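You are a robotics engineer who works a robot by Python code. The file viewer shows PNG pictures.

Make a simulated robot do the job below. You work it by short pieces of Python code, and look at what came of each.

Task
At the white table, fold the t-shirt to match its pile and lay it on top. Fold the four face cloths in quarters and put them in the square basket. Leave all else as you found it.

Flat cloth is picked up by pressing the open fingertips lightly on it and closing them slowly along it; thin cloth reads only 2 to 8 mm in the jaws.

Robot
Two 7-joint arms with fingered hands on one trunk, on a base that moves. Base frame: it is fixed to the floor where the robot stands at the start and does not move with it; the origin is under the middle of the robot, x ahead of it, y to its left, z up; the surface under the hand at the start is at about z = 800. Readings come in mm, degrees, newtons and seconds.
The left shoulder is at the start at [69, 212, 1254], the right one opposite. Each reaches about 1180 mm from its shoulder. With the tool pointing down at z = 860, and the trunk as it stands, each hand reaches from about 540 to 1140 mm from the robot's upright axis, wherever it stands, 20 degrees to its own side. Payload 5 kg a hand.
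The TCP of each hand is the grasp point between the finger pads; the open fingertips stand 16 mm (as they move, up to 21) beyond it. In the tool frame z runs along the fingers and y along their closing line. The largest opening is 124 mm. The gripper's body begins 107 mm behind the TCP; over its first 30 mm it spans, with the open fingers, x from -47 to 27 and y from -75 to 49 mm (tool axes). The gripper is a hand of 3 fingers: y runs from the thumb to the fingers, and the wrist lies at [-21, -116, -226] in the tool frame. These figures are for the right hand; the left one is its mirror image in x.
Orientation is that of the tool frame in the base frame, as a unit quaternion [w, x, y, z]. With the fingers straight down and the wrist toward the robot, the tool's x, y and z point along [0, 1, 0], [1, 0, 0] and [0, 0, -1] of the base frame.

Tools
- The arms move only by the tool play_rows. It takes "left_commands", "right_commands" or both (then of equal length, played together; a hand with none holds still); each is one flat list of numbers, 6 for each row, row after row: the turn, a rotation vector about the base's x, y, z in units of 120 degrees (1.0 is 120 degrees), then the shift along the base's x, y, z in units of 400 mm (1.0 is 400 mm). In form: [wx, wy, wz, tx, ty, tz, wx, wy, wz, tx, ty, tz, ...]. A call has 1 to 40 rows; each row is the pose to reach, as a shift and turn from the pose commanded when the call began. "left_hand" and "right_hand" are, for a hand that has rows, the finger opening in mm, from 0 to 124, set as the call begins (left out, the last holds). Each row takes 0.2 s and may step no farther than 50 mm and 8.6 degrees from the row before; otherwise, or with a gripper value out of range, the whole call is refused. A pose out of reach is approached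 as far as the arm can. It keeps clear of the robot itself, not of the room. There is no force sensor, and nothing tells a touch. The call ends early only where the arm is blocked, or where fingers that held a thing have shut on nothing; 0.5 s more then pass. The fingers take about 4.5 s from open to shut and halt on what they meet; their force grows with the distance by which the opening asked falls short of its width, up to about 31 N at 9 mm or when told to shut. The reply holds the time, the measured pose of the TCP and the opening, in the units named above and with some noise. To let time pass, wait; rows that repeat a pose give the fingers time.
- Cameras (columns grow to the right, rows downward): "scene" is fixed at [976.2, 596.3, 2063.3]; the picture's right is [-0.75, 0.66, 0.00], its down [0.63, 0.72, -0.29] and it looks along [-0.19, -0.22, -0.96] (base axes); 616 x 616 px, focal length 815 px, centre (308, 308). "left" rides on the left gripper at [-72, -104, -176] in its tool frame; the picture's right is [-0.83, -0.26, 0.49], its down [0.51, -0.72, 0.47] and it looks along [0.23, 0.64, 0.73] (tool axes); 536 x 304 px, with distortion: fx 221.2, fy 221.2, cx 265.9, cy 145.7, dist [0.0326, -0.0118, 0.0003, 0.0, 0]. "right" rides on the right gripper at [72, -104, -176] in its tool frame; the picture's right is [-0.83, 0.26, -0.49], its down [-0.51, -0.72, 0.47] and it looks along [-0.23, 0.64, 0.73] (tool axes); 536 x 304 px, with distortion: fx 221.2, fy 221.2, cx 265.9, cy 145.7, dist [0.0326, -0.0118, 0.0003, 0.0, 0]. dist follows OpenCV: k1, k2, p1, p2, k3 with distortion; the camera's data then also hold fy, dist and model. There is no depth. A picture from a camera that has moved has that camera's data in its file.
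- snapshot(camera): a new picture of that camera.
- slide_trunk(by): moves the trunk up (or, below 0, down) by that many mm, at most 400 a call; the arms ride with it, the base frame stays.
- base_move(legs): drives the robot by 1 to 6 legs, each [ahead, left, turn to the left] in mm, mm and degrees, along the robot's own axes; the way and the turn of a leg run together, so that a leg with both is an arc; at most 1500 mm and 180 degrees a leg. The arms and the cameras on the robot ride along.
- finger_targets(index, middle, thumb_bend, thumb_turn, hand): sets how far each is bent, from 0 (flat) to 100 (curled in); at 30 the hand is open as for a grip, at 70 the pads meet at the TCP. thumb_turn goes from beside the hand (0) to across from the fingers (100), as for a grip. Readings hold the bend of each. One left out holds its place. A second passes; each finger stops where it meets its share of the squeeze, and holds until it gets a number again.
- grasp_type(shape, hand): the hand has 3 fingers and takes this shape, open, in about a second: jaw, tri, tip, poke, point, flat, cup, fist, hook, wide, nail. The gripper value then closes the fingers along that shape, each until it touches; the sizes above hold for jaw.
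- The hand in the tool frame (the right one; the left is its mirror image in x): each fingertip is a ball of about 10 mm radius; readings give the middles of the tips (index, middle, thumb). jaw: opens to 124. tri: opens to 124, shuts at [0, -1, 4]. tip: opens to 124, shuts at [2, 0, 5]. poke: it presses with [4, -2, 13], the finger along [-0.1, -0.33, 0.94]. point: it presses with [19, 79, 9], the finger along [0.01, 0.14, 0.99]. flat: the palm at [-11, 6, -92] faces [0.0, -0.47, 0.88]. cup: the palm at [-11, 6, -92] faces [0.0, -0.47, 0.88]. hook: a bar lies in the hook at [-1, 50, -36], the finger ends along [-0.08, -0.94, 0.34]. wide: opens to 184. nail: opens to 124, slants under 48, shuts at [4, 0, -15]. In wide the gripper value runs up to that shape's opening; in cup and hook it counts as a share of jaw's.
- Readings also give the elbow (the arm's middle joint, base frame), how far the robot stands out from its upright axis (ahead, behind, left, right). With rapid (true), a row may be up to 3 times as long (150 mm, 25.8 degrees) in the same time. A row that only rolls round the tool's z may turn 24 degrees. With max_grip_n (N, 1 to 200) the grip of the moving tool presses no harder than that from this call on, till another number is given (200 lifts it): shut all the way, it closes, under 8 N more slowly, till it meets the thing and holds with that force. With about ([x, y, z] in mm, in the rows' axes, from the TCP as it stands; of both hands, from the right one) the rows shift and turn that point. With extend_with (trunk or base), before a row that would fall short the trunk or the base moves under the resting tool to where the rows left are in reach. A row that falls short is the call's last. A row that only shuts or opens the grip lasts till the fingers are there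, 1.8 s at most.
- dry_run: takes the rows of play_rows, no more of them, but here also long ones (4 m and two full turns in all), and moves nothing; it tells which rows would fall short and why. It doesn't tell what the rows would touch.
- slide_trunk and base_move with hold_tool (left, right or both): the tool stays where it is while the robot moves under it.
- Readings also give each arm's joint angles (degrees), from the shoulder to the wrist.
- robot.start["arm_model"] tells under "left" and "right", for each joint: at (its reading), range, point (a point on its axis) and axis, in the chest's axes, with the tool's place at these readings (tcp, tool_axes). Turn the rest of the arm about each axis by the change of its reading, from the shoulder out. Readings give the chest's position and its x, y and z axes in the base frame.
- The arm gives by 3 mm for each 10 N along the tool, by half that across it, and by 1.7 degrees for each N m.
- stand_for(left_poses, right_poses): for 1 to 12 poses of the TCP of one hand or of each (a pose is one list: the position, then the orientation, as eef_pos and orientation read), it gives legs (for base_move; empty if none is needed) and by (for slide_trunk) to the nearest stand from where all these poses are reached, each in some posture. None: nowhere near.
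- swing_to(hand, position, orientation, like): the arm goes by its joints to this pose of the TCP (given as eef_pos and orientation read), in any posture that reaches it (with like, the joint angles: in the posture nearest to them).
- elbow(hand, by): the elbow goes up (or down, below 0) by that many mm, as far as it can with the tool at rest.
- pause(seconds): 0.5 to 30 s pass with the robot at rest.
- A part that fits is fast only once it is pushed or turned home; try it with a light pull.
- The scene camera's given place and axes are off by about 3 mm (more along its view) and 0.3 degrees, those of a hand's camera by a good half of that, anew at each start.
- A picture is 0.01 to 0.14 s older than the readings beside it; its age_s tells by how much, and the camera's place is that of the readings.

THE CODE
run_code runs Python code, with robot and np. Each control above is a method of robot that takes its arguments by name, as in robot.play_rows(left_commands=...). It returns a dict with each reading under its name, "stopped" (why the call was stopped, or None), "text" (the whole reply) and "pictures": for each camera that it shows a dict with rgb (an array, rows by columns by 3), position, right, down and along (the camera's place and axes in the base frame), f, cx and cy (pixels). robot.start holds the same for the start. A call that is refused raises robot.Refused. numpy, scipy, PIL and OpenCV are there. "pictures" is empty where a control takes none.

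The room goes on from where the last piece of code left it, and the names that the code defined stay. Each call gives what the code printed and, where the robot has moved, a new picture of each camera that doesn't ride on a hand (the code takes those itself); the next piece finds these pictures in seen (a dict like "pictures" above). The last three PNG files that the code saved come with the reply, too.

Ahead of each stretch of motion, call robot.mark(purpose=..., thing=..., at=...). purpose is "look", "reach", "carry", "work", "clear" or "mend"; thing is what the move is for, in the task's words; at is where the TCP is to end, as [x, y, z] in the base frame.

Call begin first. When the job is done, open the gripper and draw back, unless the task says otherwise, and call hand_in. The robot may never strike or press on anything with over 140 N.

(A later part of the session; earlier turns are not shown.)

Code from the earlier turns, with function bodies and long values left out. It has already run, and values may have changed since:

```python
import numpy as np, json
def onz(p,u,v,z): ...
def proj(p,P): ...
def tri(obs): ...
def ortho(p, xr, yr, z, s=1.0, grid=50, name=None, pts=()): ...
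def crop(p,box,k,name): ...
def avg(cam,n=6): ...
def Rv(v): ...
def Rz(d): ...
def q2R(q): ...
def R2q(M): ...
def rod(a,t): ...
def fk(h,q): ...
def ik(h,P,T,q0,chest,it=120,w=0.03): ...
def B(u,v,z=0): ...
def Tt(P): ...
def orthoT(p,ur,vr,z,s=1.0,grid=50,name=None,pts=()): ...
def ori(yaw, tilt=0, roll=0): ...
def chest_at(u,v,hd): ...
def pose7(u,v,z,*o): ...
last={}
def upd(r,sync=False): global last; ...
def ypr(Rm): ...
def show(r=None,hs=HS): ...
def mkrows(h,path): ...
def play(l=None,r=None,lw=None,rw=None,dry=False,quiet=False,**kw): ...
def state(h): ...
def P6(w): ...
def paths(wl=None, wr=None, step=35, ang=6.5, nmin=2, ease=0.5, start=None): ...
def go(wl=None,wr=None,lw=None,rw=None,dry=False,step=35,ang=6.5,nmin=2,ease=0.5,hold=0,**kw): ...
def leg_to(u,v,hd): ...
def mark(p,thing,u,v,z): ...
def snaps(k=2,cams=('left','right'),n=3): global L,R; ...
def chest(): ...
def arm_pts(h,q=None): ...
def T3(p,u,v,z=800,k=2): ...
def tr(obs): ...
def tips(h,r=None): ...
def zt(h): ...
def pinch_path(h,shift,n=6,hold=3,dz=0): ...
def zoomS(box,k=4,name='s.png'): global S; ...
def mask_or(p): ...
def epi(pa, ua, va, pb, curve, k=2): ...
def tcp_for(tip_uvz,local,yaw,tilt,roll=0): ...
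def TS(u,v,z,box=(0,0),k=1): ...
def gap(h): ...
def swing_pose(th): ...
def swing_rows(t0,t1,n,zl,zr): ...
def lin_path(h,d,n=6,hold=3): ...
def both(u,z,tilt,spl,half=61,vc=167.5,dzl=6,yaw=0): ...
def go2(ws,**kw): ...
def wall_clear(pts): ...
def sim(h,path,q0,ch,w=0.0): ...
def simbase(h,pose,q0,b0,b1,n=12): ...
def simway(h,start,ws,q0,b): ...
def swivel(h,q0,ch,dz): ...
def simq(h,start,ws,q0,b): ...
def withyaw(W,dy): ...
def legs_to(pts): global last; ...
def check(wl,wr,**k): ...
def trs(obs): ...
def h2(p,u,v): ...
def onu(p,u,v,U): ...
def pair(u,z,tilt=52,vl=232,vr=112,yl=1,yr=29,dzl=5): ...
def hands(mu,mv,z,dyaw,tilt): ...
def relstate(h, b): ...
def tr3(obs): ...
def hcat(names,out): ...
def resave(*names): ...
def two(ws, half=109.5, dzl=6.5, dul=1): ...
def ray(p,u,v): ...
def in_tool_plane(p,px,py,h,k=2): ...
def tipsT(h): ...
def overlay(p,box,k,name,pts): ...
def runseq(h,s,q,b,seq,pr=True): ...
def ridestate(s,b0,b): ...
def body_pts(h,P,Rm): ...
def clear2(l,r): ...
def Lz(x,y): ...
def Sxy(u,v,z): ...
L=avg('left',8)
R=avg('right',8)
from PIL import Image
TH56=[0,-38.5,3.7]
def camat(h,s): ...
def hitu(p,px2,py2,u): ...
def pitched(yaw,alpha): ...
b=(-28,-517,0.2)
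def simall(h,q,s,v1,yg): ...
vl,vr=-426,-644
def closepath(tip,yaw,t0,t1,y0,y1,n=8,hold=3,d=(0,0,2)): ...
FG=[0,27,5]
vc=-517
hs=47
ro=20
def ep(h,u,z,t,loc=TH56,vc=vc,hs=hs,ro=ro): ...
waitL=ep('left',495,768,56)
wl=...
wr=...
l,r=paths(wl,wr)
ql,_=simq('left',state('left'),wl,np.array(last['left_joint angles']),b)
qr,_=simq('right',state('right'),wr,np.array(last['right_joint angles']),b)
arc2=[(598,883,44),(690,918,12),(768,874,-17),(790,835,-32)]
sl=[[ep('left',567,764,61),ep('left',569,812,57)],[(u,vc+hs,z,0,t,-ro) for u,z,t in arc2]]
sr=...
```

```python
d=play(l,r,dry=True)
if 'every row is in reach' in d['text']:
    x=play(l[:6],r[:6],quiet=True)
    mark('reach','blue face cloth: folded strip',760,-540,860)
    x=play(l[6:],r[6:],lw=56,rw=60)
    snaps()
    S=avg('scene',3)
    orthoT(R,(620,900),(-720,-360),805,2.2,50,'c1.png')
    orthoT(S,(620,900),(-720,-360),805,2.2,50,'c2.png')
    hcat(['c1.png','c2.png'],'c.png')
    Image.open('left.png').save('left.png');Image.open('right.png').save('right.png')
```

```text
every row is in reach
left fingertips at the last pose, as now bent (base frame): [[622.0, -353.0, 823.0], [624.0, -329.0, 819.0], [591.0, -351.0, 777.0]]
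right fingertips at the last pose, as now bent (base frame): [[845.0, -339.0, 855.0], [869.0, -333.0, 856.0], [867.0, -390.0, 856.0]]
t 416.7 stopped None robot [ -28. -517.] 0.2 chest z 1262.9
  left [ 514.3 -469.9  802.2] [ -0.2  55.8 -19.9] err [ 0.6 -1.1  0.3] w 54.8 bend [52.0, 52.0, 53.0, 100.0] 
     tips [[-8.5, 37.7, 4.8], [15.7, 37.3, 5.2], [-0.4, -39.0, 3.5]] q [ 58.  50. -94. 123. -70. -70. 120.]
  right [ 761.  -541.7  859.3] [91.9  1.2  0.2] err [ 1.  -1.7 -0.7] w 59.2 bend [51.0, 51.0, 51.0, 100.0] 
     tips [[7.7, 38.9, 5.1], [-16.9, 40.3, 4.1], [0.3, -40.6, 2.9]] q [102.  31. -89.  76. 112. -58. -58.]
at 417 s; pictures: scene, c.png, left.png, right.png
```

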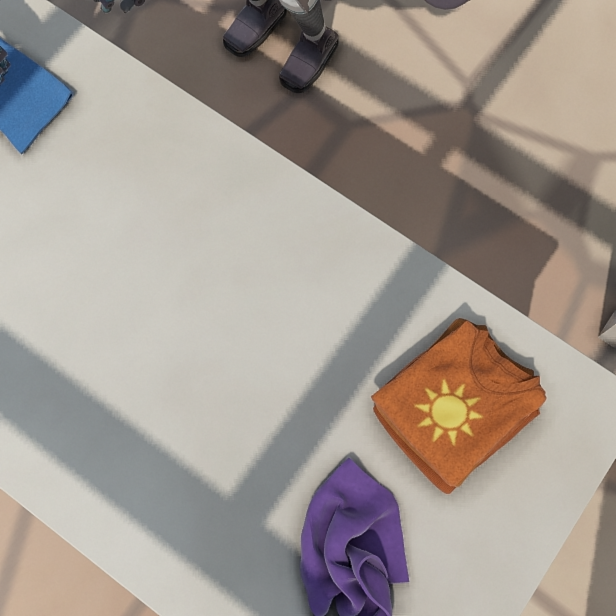

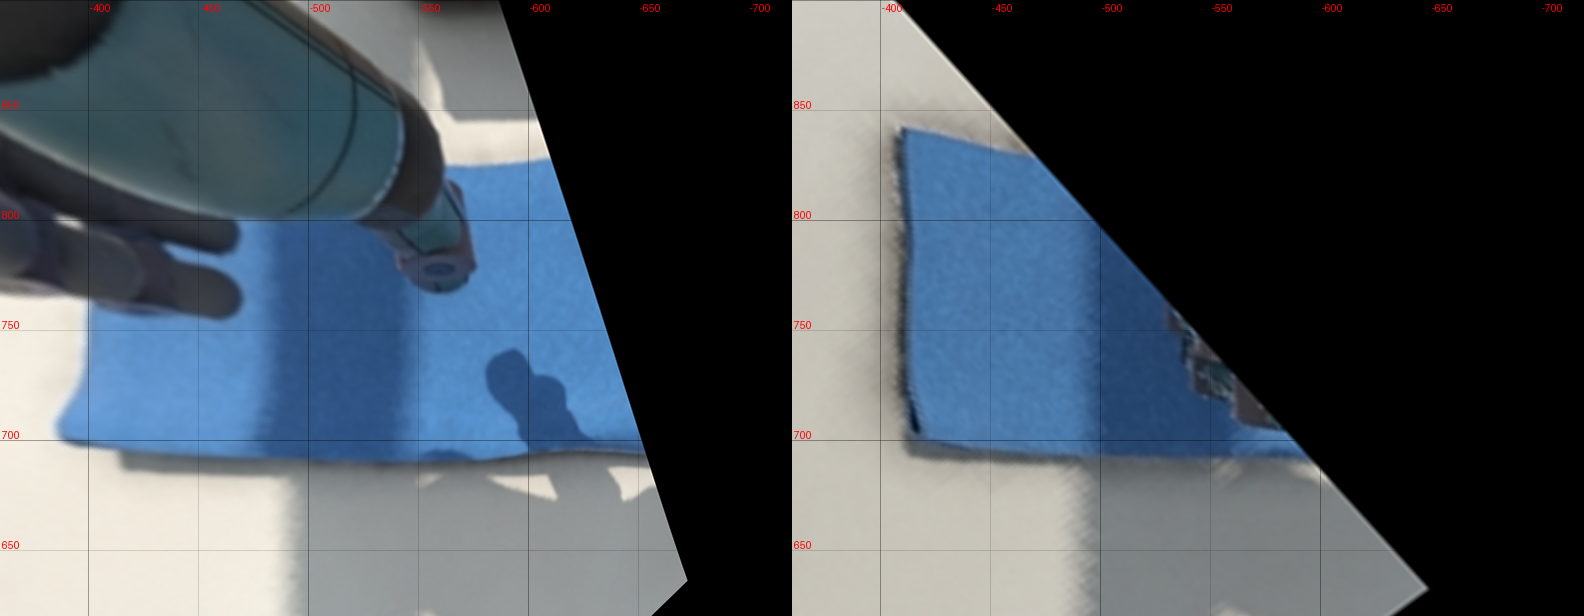

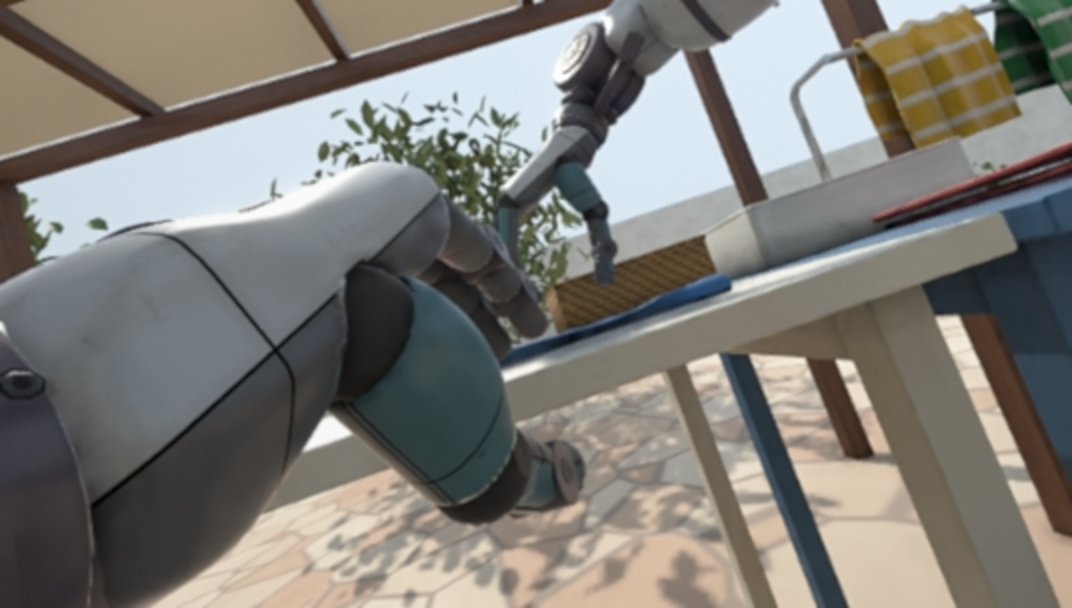

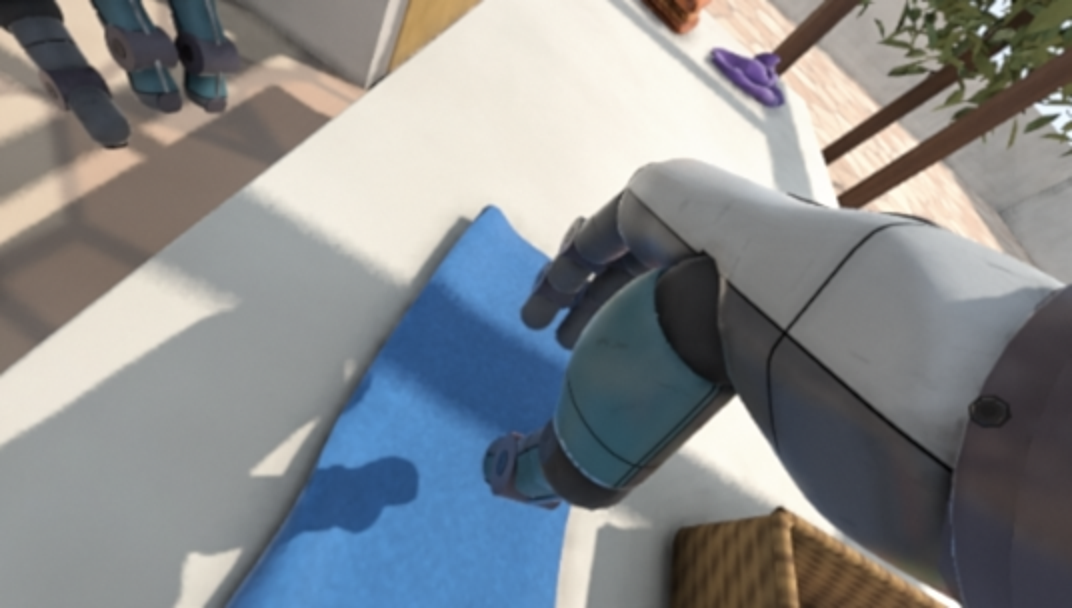

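```python
mark('work','blue face cloth: turn and slide to the table edge',690,-519,815.5)
x=go(None,[(760,-541,832,92,1),(760,-541,815.5,92,1)],step=14,hold=1)
e=Tt(np.array(last['right_eef_pos']))[2]-815.5
if 1<e<5:
    wr=[(752,-534,815.5,68,1),(733,-526,815.5,38,1),(712,-521,815.5,12,1),(702,-519,815.5,3,1)]
    x=go(None,wr,step=14,ang=5.5)
    snaps()
    S=avg('scene',3)
    orthoT(R,(520,880),(-660,-380),805,2.2,50,'c1.png')
    orthoT(S,(520,880),(-660,-380),805,2.2,50,'c2.png')
    hcat(['c1.png','c2.png'],'c.png')
    Image.open('left.png').save('left.png');Image.open('right.png').save('right.png')
```

```text
t 418.2 stopped None robot [ -28. -517.] 0.2 chest z 1263.1
  right [ 760.8 -541.7  817.3] [91.7  1.1  0.1] err [ 0.8 -0.7  1.8] w 59.7 bend [51.0, 51.0, 50.0, 100.0] 
     tips [[7.7, 38.9, 5.1], [-16.2, 39.3, 4.8], [0.3, -40.6, 2.9]] q [100.  30. -90.  74. 112. -56. -61.]
t 422.1 stopped None robot [ -28. -517.] 0.2 chest z 1264.1
  right [ 703.9 -520.1  818. ] [3.2 1.2 0.2] err [ 1.9 -1.1  2.5] w 59.2 bend [50.0, 51.0, 52.0, 100.0] 
     tips [[7.7, 38.9, 5.1], [-15.6, 40.4, 5.3], [-0.5, -40.6, 3.1]] q [ 98.  33. -95. 106.  33. -71.  82.]
at 422 s; pictures: scene, c.png, left.png, right.png
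```

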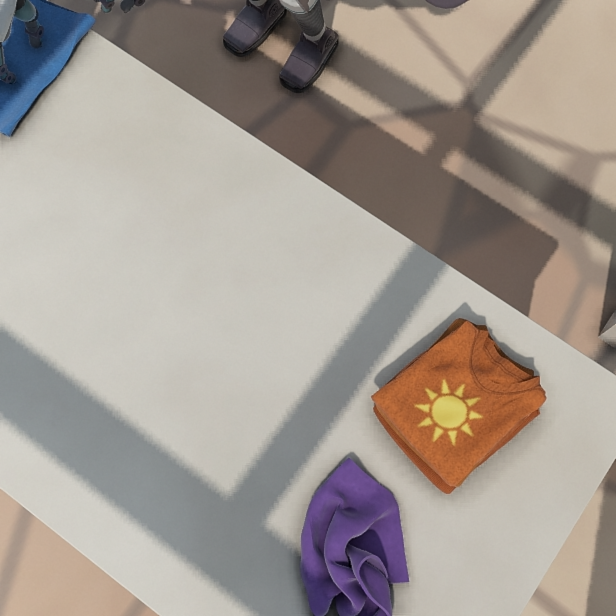

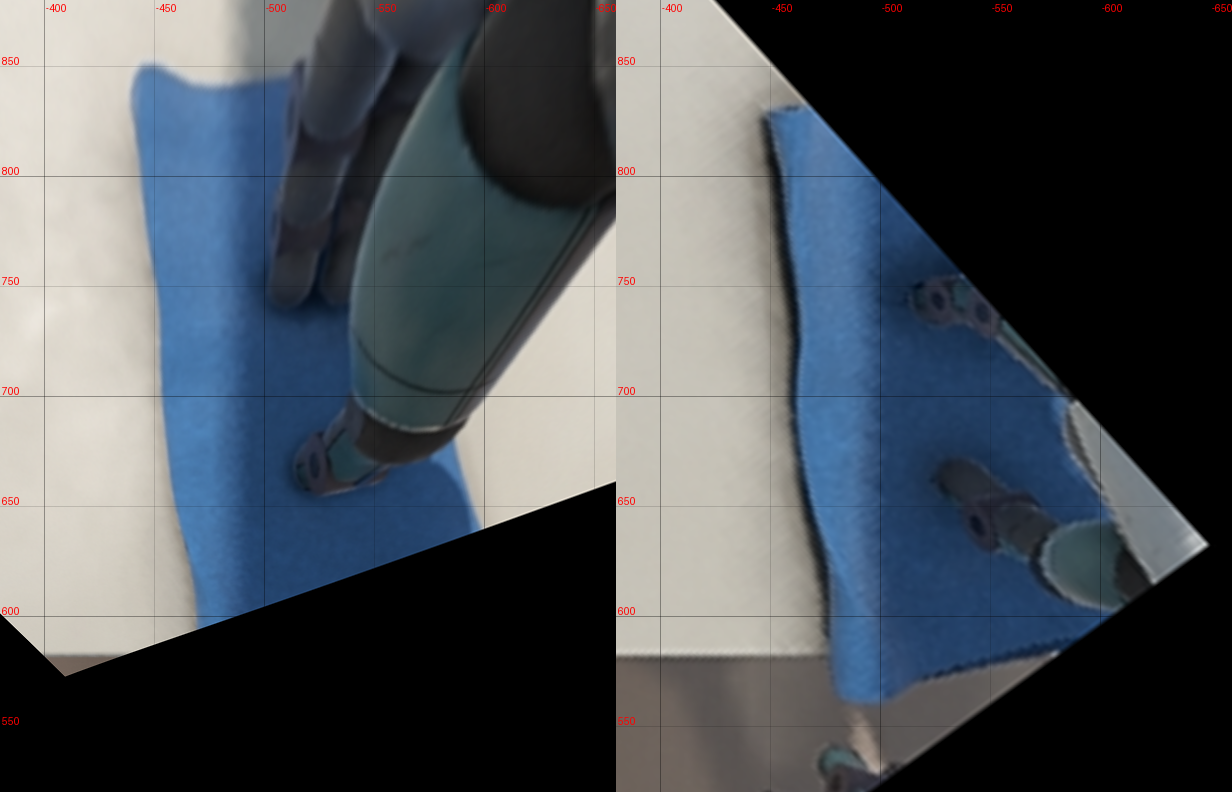

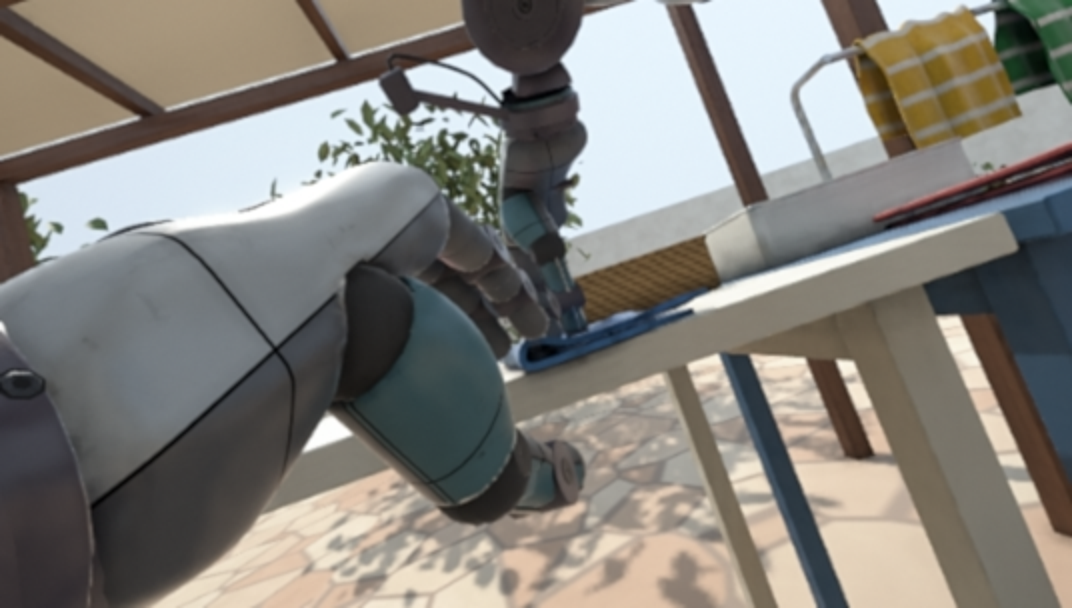

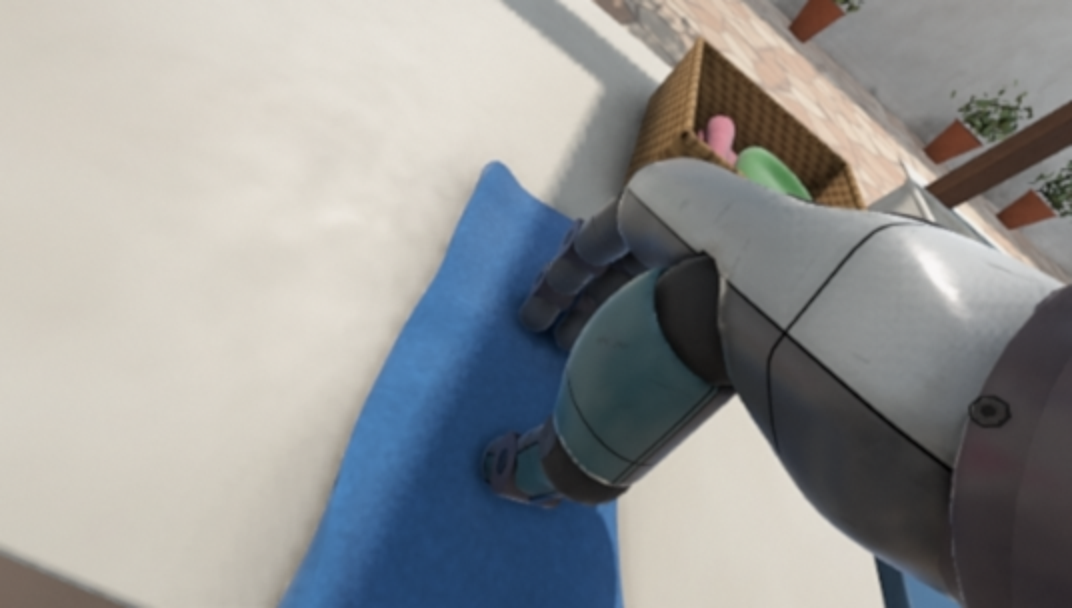

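```python
x=go(None,[(676,-511,815.5,-6,1)],step=8,ang=3)
snaps()
S=avg('scene',3)
orthoT(R,(520,880),(-660,-380),805,2.2,50,'c1.png')
orthoT(S,(520,880),(-660,-380),805,2.2,50,'c2.png')
hcat(['c1.png','c2.png'],'c.png')
overlay(L,(220,110,400,240),6,'a.png',tips('left'))
```

```text
t 423.4 stopped None robot [ -28. -517.] 0.2 chest z 1264.1
  right [ 678.5 -512.7  818.1] [-5.9  1.1  0. ] err [ 2.5 -1.7  2.6] w 59.8 bend [50.0, 51.0, 51.0, 100.0] 
     tips [[8.0, 40.3, 5.2], [-15.6, 40.4, 5.3], [-0.1, -41.8, 3.2]] q [ 97.  31. -94. 108.  32. -81.  91.]
at 423 s; pictures: scene, c2.png, c.png, a.png
```

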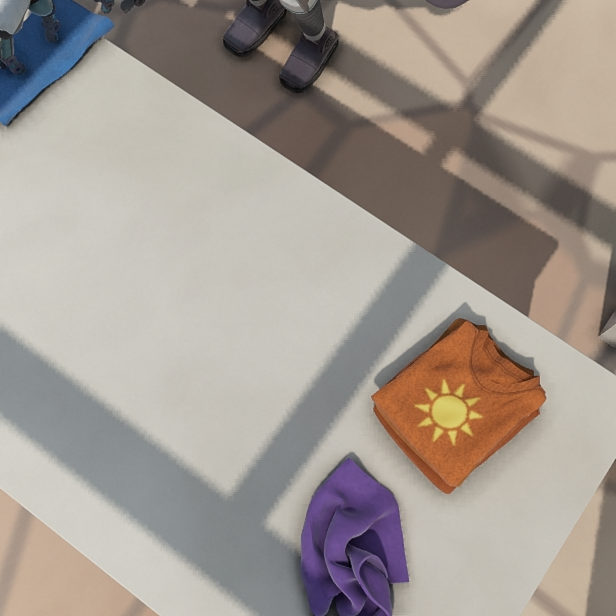

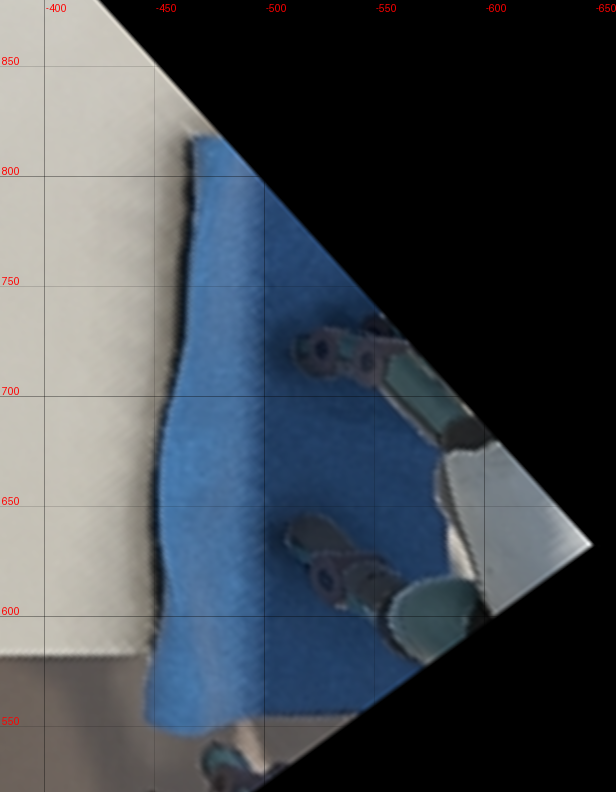

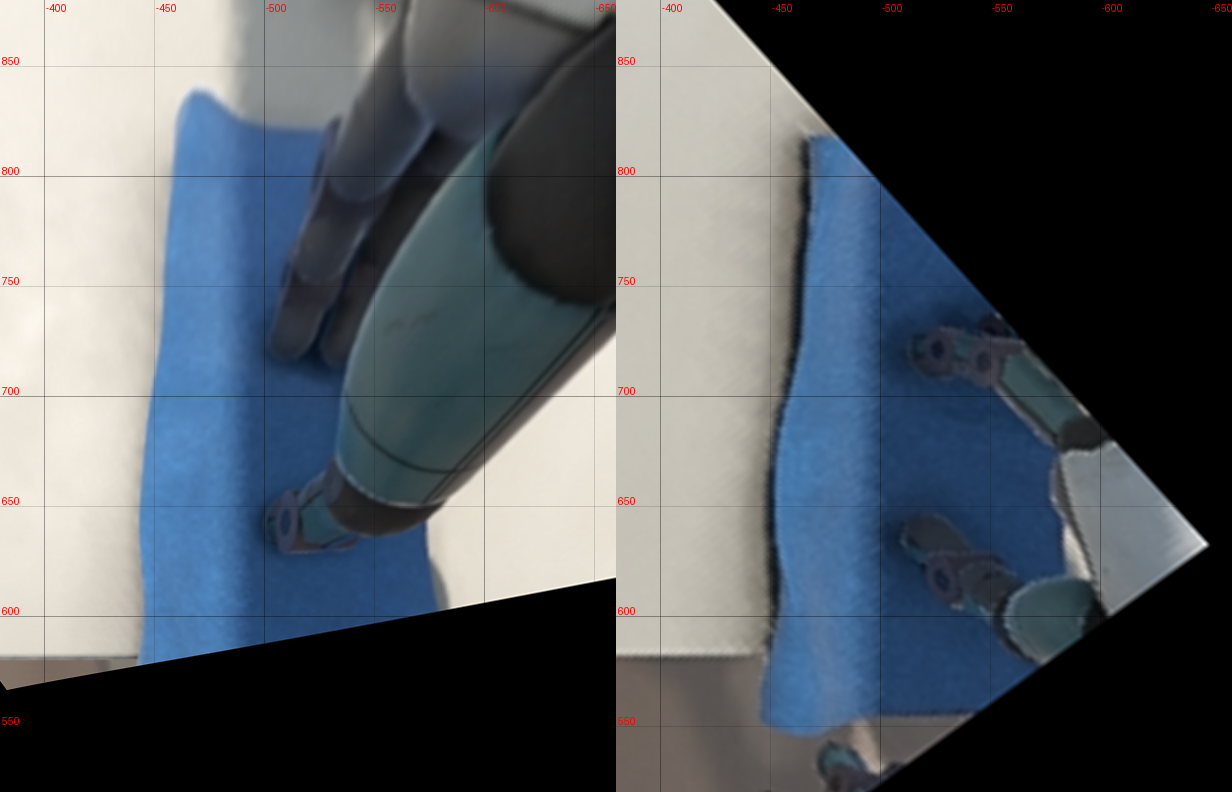

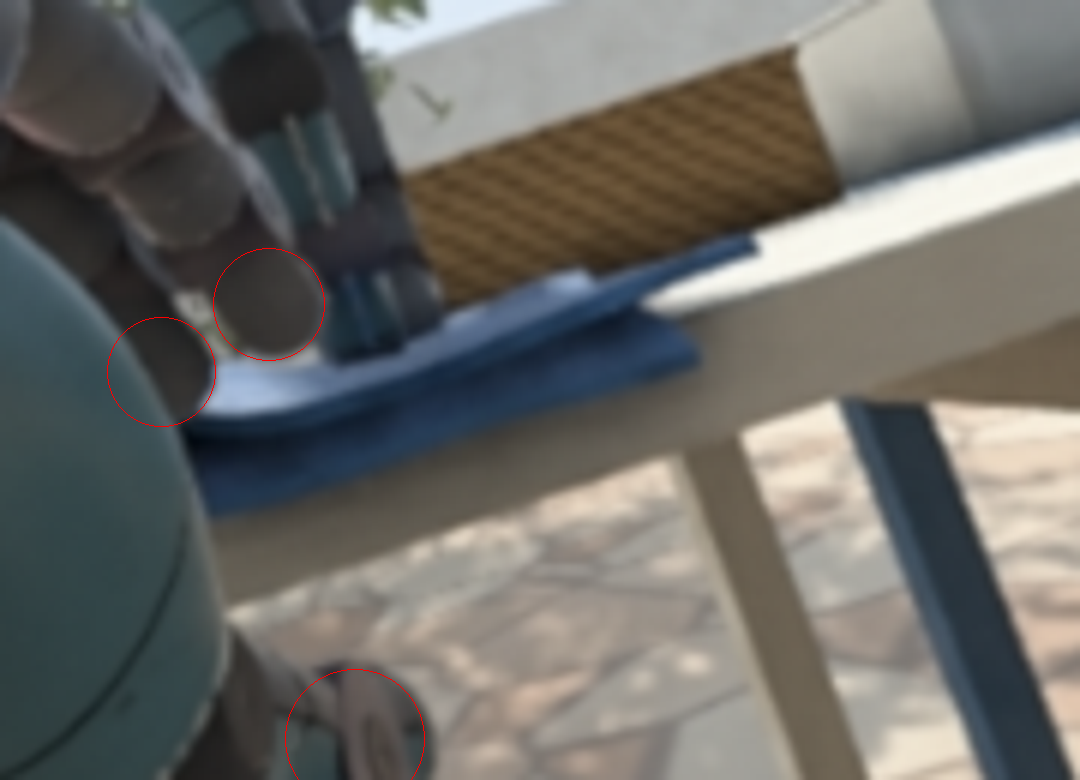

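```python
for nm,(x_,y_) in dict(bottom=(700,362),top=(757,245),bl=(215,515)).items():
    print(nm,[hitu(L,(220+x_/6)*2,(110+y_/6)*2,u).tolist() for u in (555,562)])
ro=22
vl,vr=-464,-553
def eL(u,z,t,loc=TH56): return tcp_for((u,vl,z),loc,0,t,-ro)
def eR(u,z,t,loc=TH56): return tcp_for((u-1,vr,z-6.5),loc,0,t,ro)
wr=[(675,-513,838,-5,3,2),(620,-545,866,-2,24,13),(548,-560,856,0,47,21),eR(503,790,57),eR(520,775,60)]
wl=[eL(495,769,56),eL(496,770,56),eL(498,772,57),eL(505,774,59),eL(520,775,61)]
check(wl,wr); l,r=paths(wl,wr); print(clear2(l,r),len(l))
d=play(l,r,dry=True)
```

```text
bottom [[555.0, -554.5, 796.4], [562.0, -556.6, 795.7]]
top [[555.0, -572.9, 814.1], [562.0, -575.5, 813.8]]
bl [[555.0, -457.1, 798.5], [562.0, -456.5, 797.8]]
left 11 err 0.0 wall 536 j4 123.0 q [ 60.  51. -94. 120. -76. -69. 126.] elb [219.  41. 979.]
right 11 err 0.0 wall 1192 j4 131.0 q [  71.   47. -107.  119.  -71.  -77.  126.] elb [  279. -1056.   999.]
cams 90
30 11
every row is in reach
left fingertips at the last pose, as now bent (base frame): [[645.0, -341.0, 843.0], [648.0, -318.0, 838.0], [608.0, -341.0, 775.0]]
right fingertips at the last pose, as now bent (base frame): [[663.0, -412.0, 837.0], [675.0, -431.0, 833.0], [626.0, -429.0, 766.0]]
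at 423 s; pictures: scene
```

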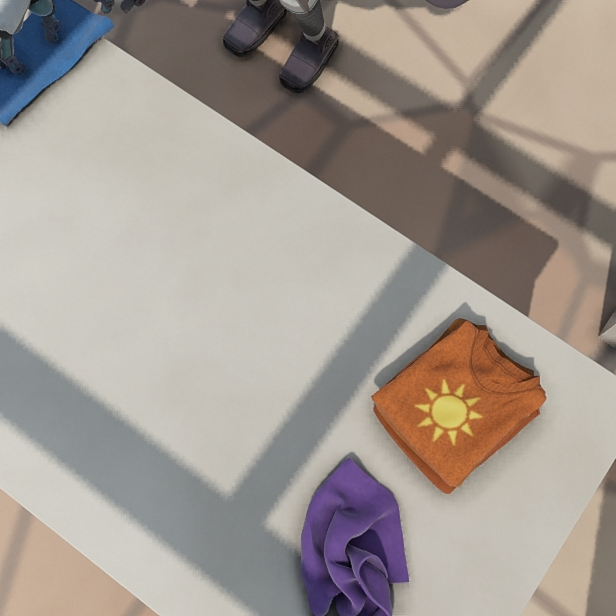

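```python
ro=23; vl,vr=-461,-542
wr=[(675,-513,838,-5,3,2),(620,-542,866,-2,24,13),(548,-552,856,0,47,22),eR(503,792,57),eR(520,777,60)]
wl=[eL(495,769,56),eL(496,770,56),eL(498,772,57),eL(505,775,59),eL(520,777,61)]
check(wl,wr); l,r=paths(wl,wr); print(clear2(l,r),len(l))
d=play(l,r,dry=True)
if 'every row is in reach' in d['text']:
    mark('reach','blue face cloth: the end of the strip',*wr[-1][:3])
    x=play(l,r,rw=56)
    snaps()
    overlay(L,(150,60,400,304),4,'a.png',tips('left'))
    overlay(R,(136,60,386,304),4,'b.png',tips('right'))
```

```text
left 11 err 0.0 wall 532 j4 123.0 q [ 60.  51. -94. 120. -77. -68. 127.] elb [218.  45. 984.]
right 11 err 0.0 wall 1192 j4 131.0 q [  71.   46. -107.  119.  -71.  -76.  126.] elb [  284. -1050.   996.]
cams 89
29 11
every row is in reach
left fingertips at the last pose, as now bent (base frame): [[644.0, -338.0, 845.0], [648.0, -315.0, 840.0], [607.0, -338.0, 777.0]]
right fingertips at the last pose, as now bent (base frame): [[660.0, -402.0, 839.0], [672.0, -421.0, 835.0], [623.0, -418.0, 768.0]]
STOPPED time: 424.7
left_eef_pos: [602.3, -337.0, 803.4]
left_orientation: [0.425, 0.615, 0.616, 0.248]
left_width: 54.8
left_shape: jaw
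left_bend: [52.0, 52.0, 53.0, 100.0]
left_fingertips: [[-8.5, 37.7, 4.8], [15.7, 37.3, 5.2], [-0.4, -39.0, 3.5]]
left_joint angles: [59.0, 52.6, -94.2, 123.1, -72.3, -66.9, 124.8]
left_elbow: [194.1, 96.0, 986.0]
right_eef_pos: [755.0, -372.6, 857.4]
right_orientation: [0.021, 0.637, 0.76, 0.125]
right_width: 53.8
right_shape: jaw
right_bend: [52.0, 52.0, 53.0, 100.0]
right_fingertips: [[7.7, 37.3, 4.6], [-14.6, 38.1, 4.6], [-0.6, -38.7, 4.3]]
right_joint angles: [95.7, 38.5, -94.9, 119.9, 17.0, -77.1, 97.9]
right_elbow: [616.9, -887.0, 1115.1]
left joints allow a turn about the tool's z of: [130.0, -200.0]
right joints allow a turn about the tool's z of: [80.0, -90.0]
trunk travel left (down, up): [-448.0, 115.0]
robot x, y, heading: [84.6, -511.1, 12.7]
stands out: [760.0, 260.0, 650.0, 560.0]
chest position: [132.5, -501.1, 1263.4]
chest axes: [[0.878, 0.1965, -0.4364], [-0.2185, 0.9758, -0.0002], [0.4258, 0.0955, 0.8997]]
stopped in row 4 (right hand): the held thing left the tool; the commanded pose is now the measured one
t 424.7 stopped stopped in row 4 (right hand): the held thing left the tool; the commanded pose is now the measured one robot [ -28. -517.] 0.2 chest z 1263.4
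  left [ 515.1 -459.4  803.4] [ -0.1  55.9 -23. ] err [-20.6   0.2  -8.9] w 54.8 bend [52.0, 52.0, 53.0, 100.0] 
     tips [[-8.5, 37.7, 4.8], [15.7, 37.3, 5.2], [-0.4, -39.0, 3.5]] q [ 59.  53. -94. 123. -72. -67. 125.]
  right [ 656.5 -527.2  857.4] [-3.3 12.5  7.5] err [121.2  16.3  51.9] w 53.8 bend [52.0, 52.0, 53.0, 100.0] 
     tips [[7.7, 37.3, 4.6], [-14.6, 38.1, 4.6], [-0.6, -38.7, 4.3]] q [ 96.  38. -95. 120.  17. -77.  98.]
at 425 s; pictures: scene, right.png, a.png, b.png
```

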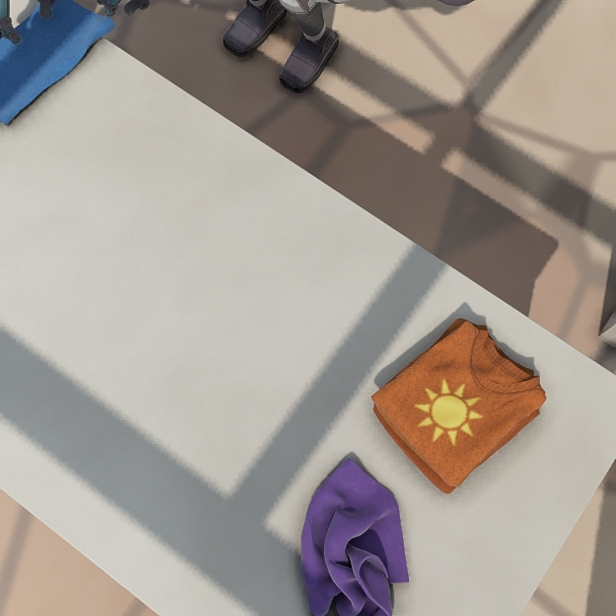

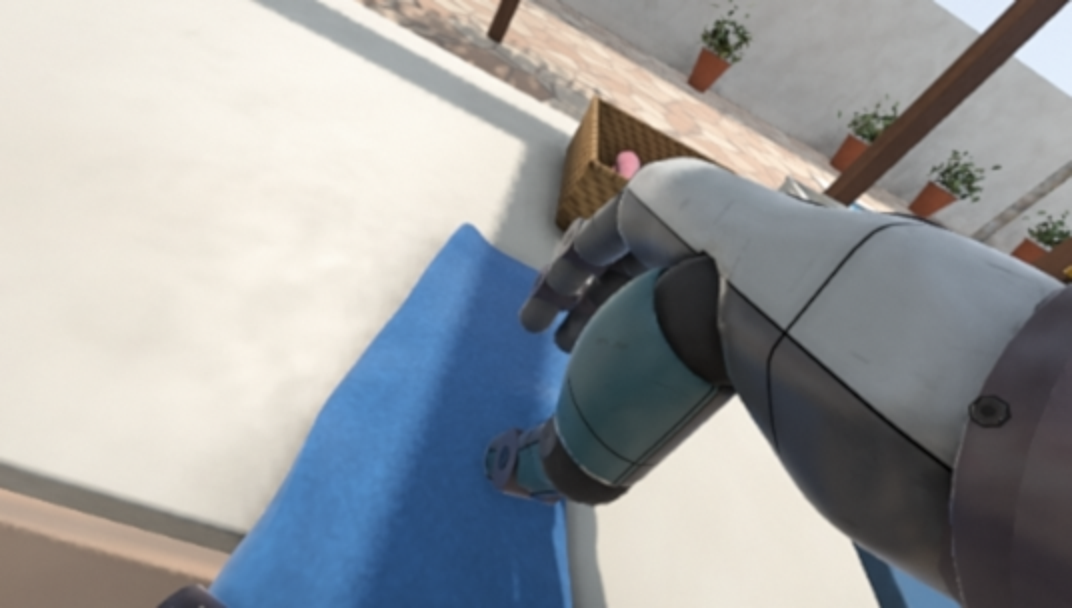

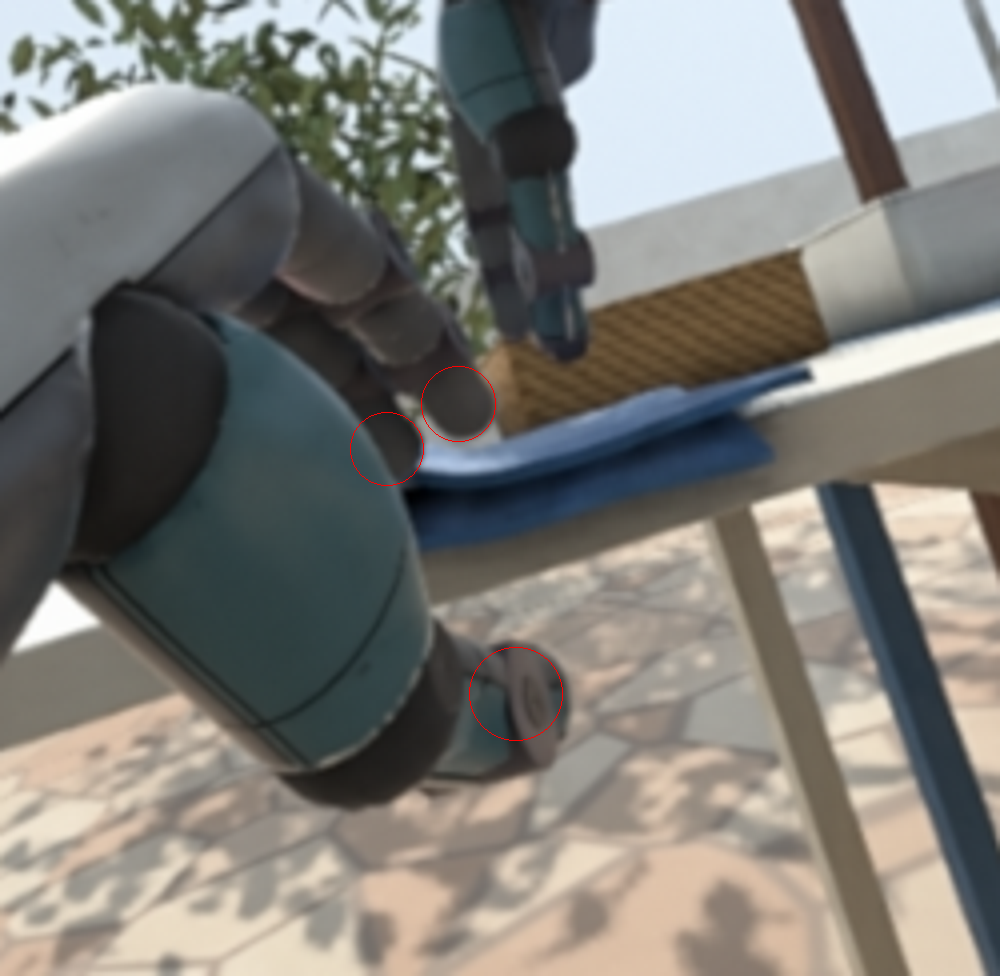

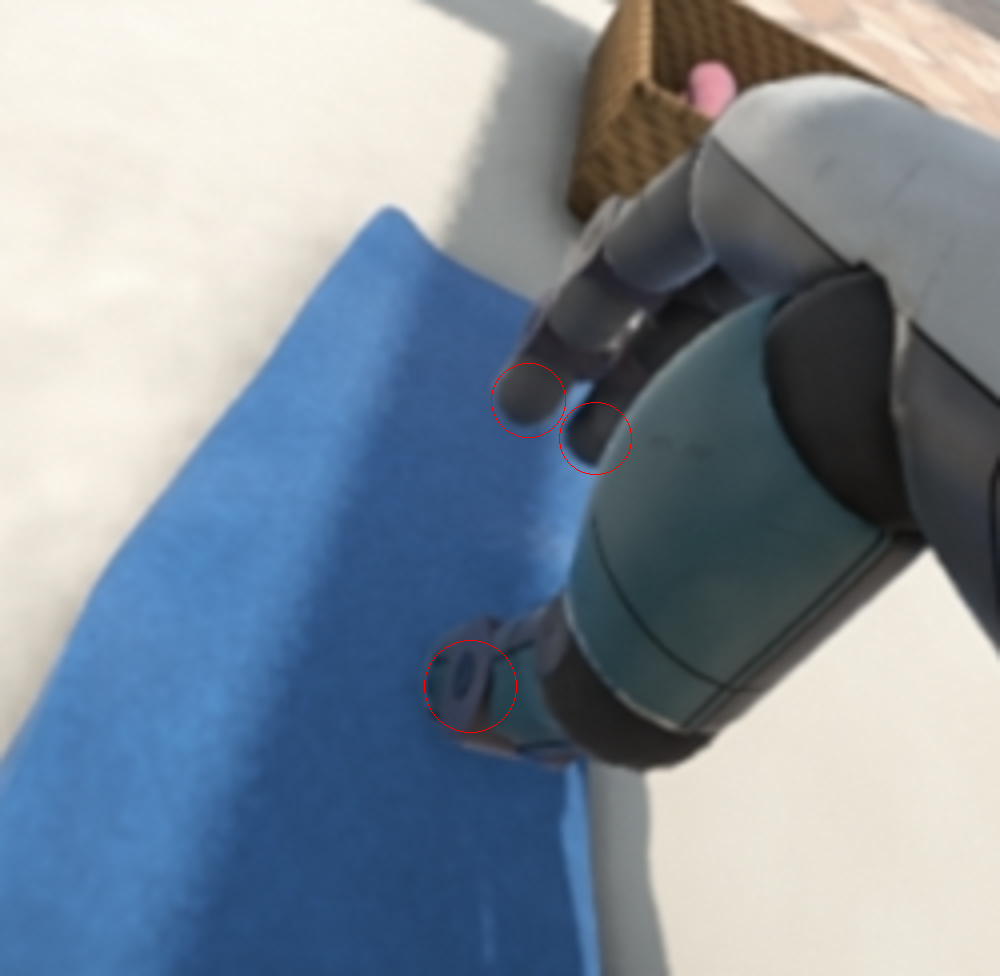

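```python
wr=[(615,-543,866,-2,26,14),(548,-552,856,0,47,22),eR(503,792,57),eR(520,777,60)]
wl=[eL(497,771,56),eL(498,772,57),eL(505,775,59),eL(520,777,61)]
l,r=paths(wl,wr); print(clear2(l,r),len(l))
x=play(l,r)
snaps()
overlay(L,(150,60,400,304),4,'a.png',tips('left'))
overlay(R,(136,60,386,304),4,'b.png',tips('right'))
```

```text
29 8
t 427.4 stopped None robot [ -28. -517.] 0.2 chest z 1263.1
  left [ 535.4 -459.6  811.8] [ -0.1  60.8 -23.1] err [-0.3 -0.  -0.5] w 54.8 bend [52.0, 52.0, 53.0, 100.0] 
     tips [[-8.5, 37.7, 4.8], [15.7, 37.3, 5.2], [-0.4, -39.0, 3.5]] q [ 60.  52. -94. 120. -77. -67. 127.]
  right [ 535.4 -543.4  805.2] [ 0.2 60.  22.9] err [ 0.1  0.1 -0.3] w 53.9 bend [52.0, 52.0, 53.0, 100.0] 
     tips [[7.7, 37.3, 4.6], [-14.6, 38.1, 4.6], [-0.6, -38.7, 4.3]] q [  71.   46. -108.  119.  -71.  -77.  126.]
at 427 s; pictures: scene, right.png, a.png, b.png
```

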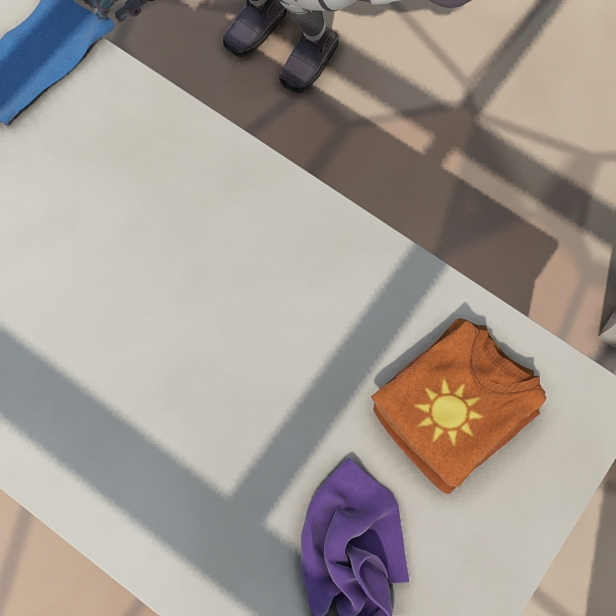

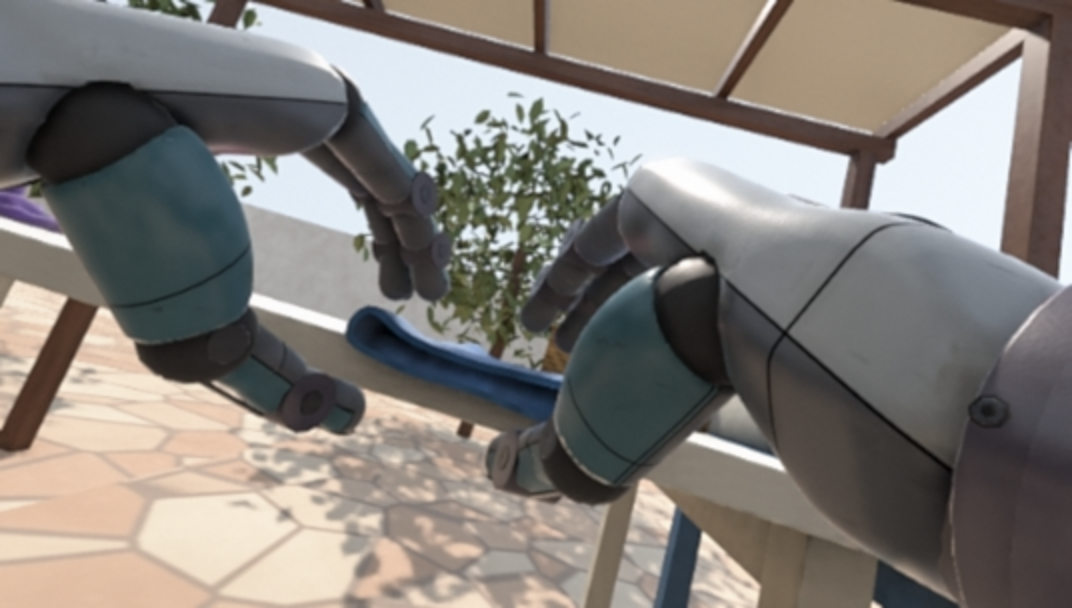

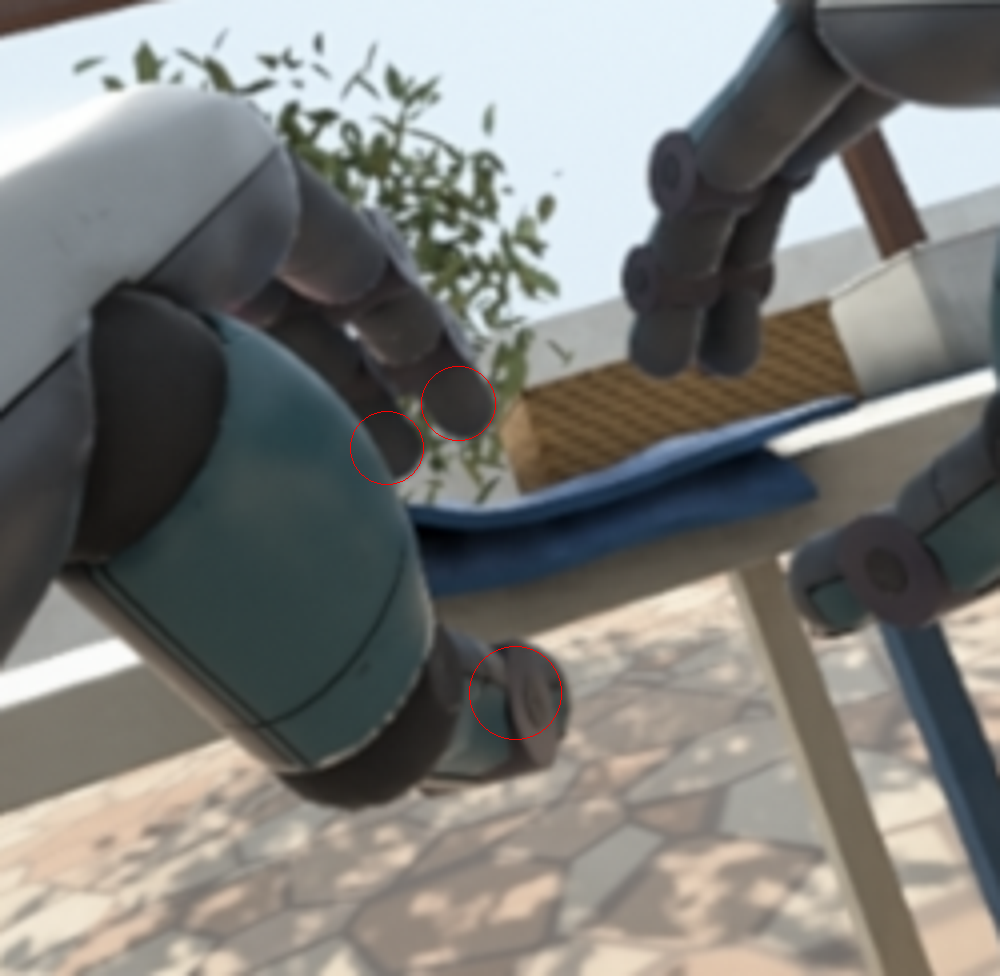

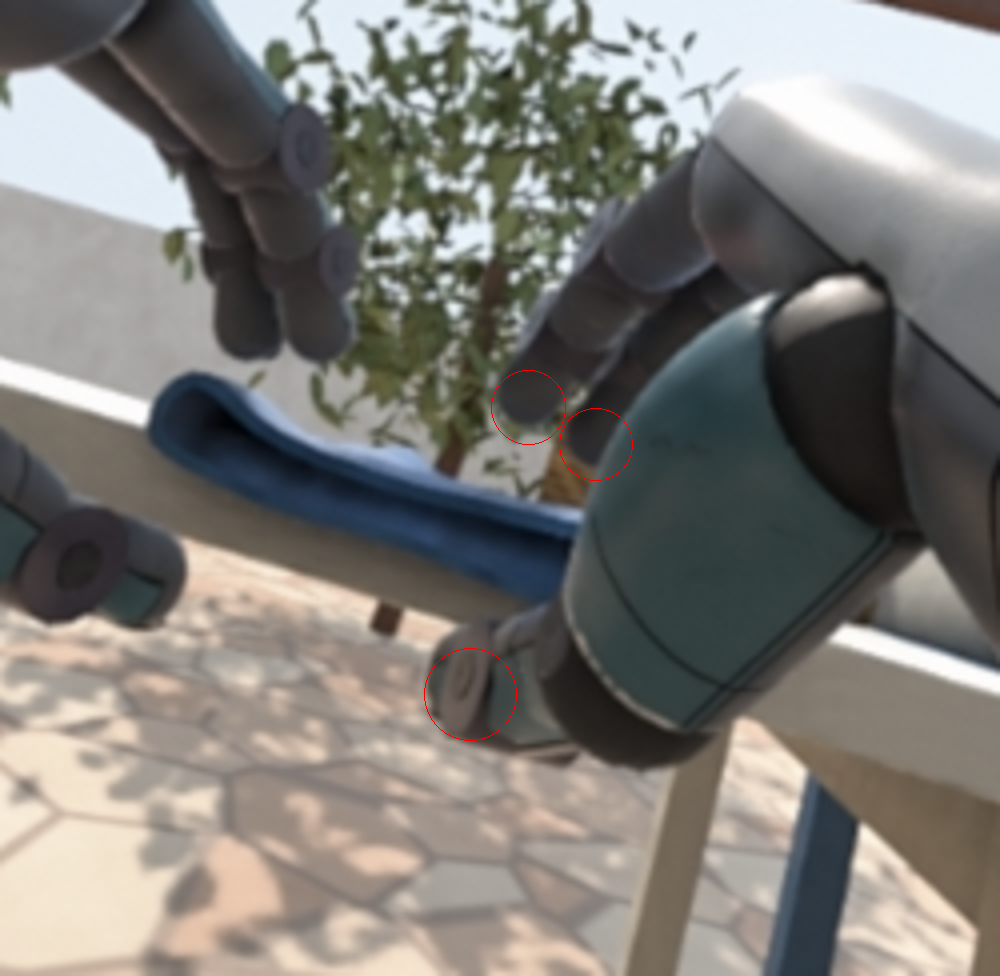

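```python
tp=[(545,777,61),(563,779,61),(565,799,60),(569,812,56)]
wl=[eL(*p) for p in tp]; wr=[eR(*p) for p in tp]
x=go(wl,wr,step=13)
print(tipsT('left').round(1),tipsT('right').round(1))
snaps()
overlay(L,(150,60,400,304),4,'a.png',tips('left'))
overlay(R,(136,60,386,304),4,'b.png',tips('right'))
S=avg('scene',3); crop(S,(20,0,140,80),8,'c.png')
```

```text
t 429.3 stopped None robot [ -28. -517.] 0.2 chest z 1263.4
  left [ 588.2 -459.8  845.3] [ -0.2  55.8 -23.1] err [ 0.5 -0.3 -0.5] w 54.8 bend [52.0, 52.0, 53.0, 100.0] 
     tips [[-8.5, 37.7, 4.8], [15.7, 37.3, 5.2], [-0.4, -39.0, 3.5]] q [ 65.  52. -90. 122. -64. -61. 124.]
  right [ 586.5 -543.2  839.3] [-0.1 55.9 23.1] err [-0.2  0.2 -0. ] w 53.9 bend [52.0, 52.0, 53.0, 100.0] 
     tips [[7.7, 37.3, 4.6], [-14.6, 38.1, 4.6], [-0.6, -38.7, 4.3]] q [  77.   47. -104.  121.  -60.  -71.  125.]
[[ 610.3 -469.6  875.9]
 [ 618.3 -447.5  870. ]
 [ 568.8 -461.5  811.3]] [[ 608.4 -534.4  869.5]
 [ 616.1 -554.9  865.3]
 [ 568.3 -542.   804.9]]
at 429 s; pictures: scene, a.png, b.png, c.png
```

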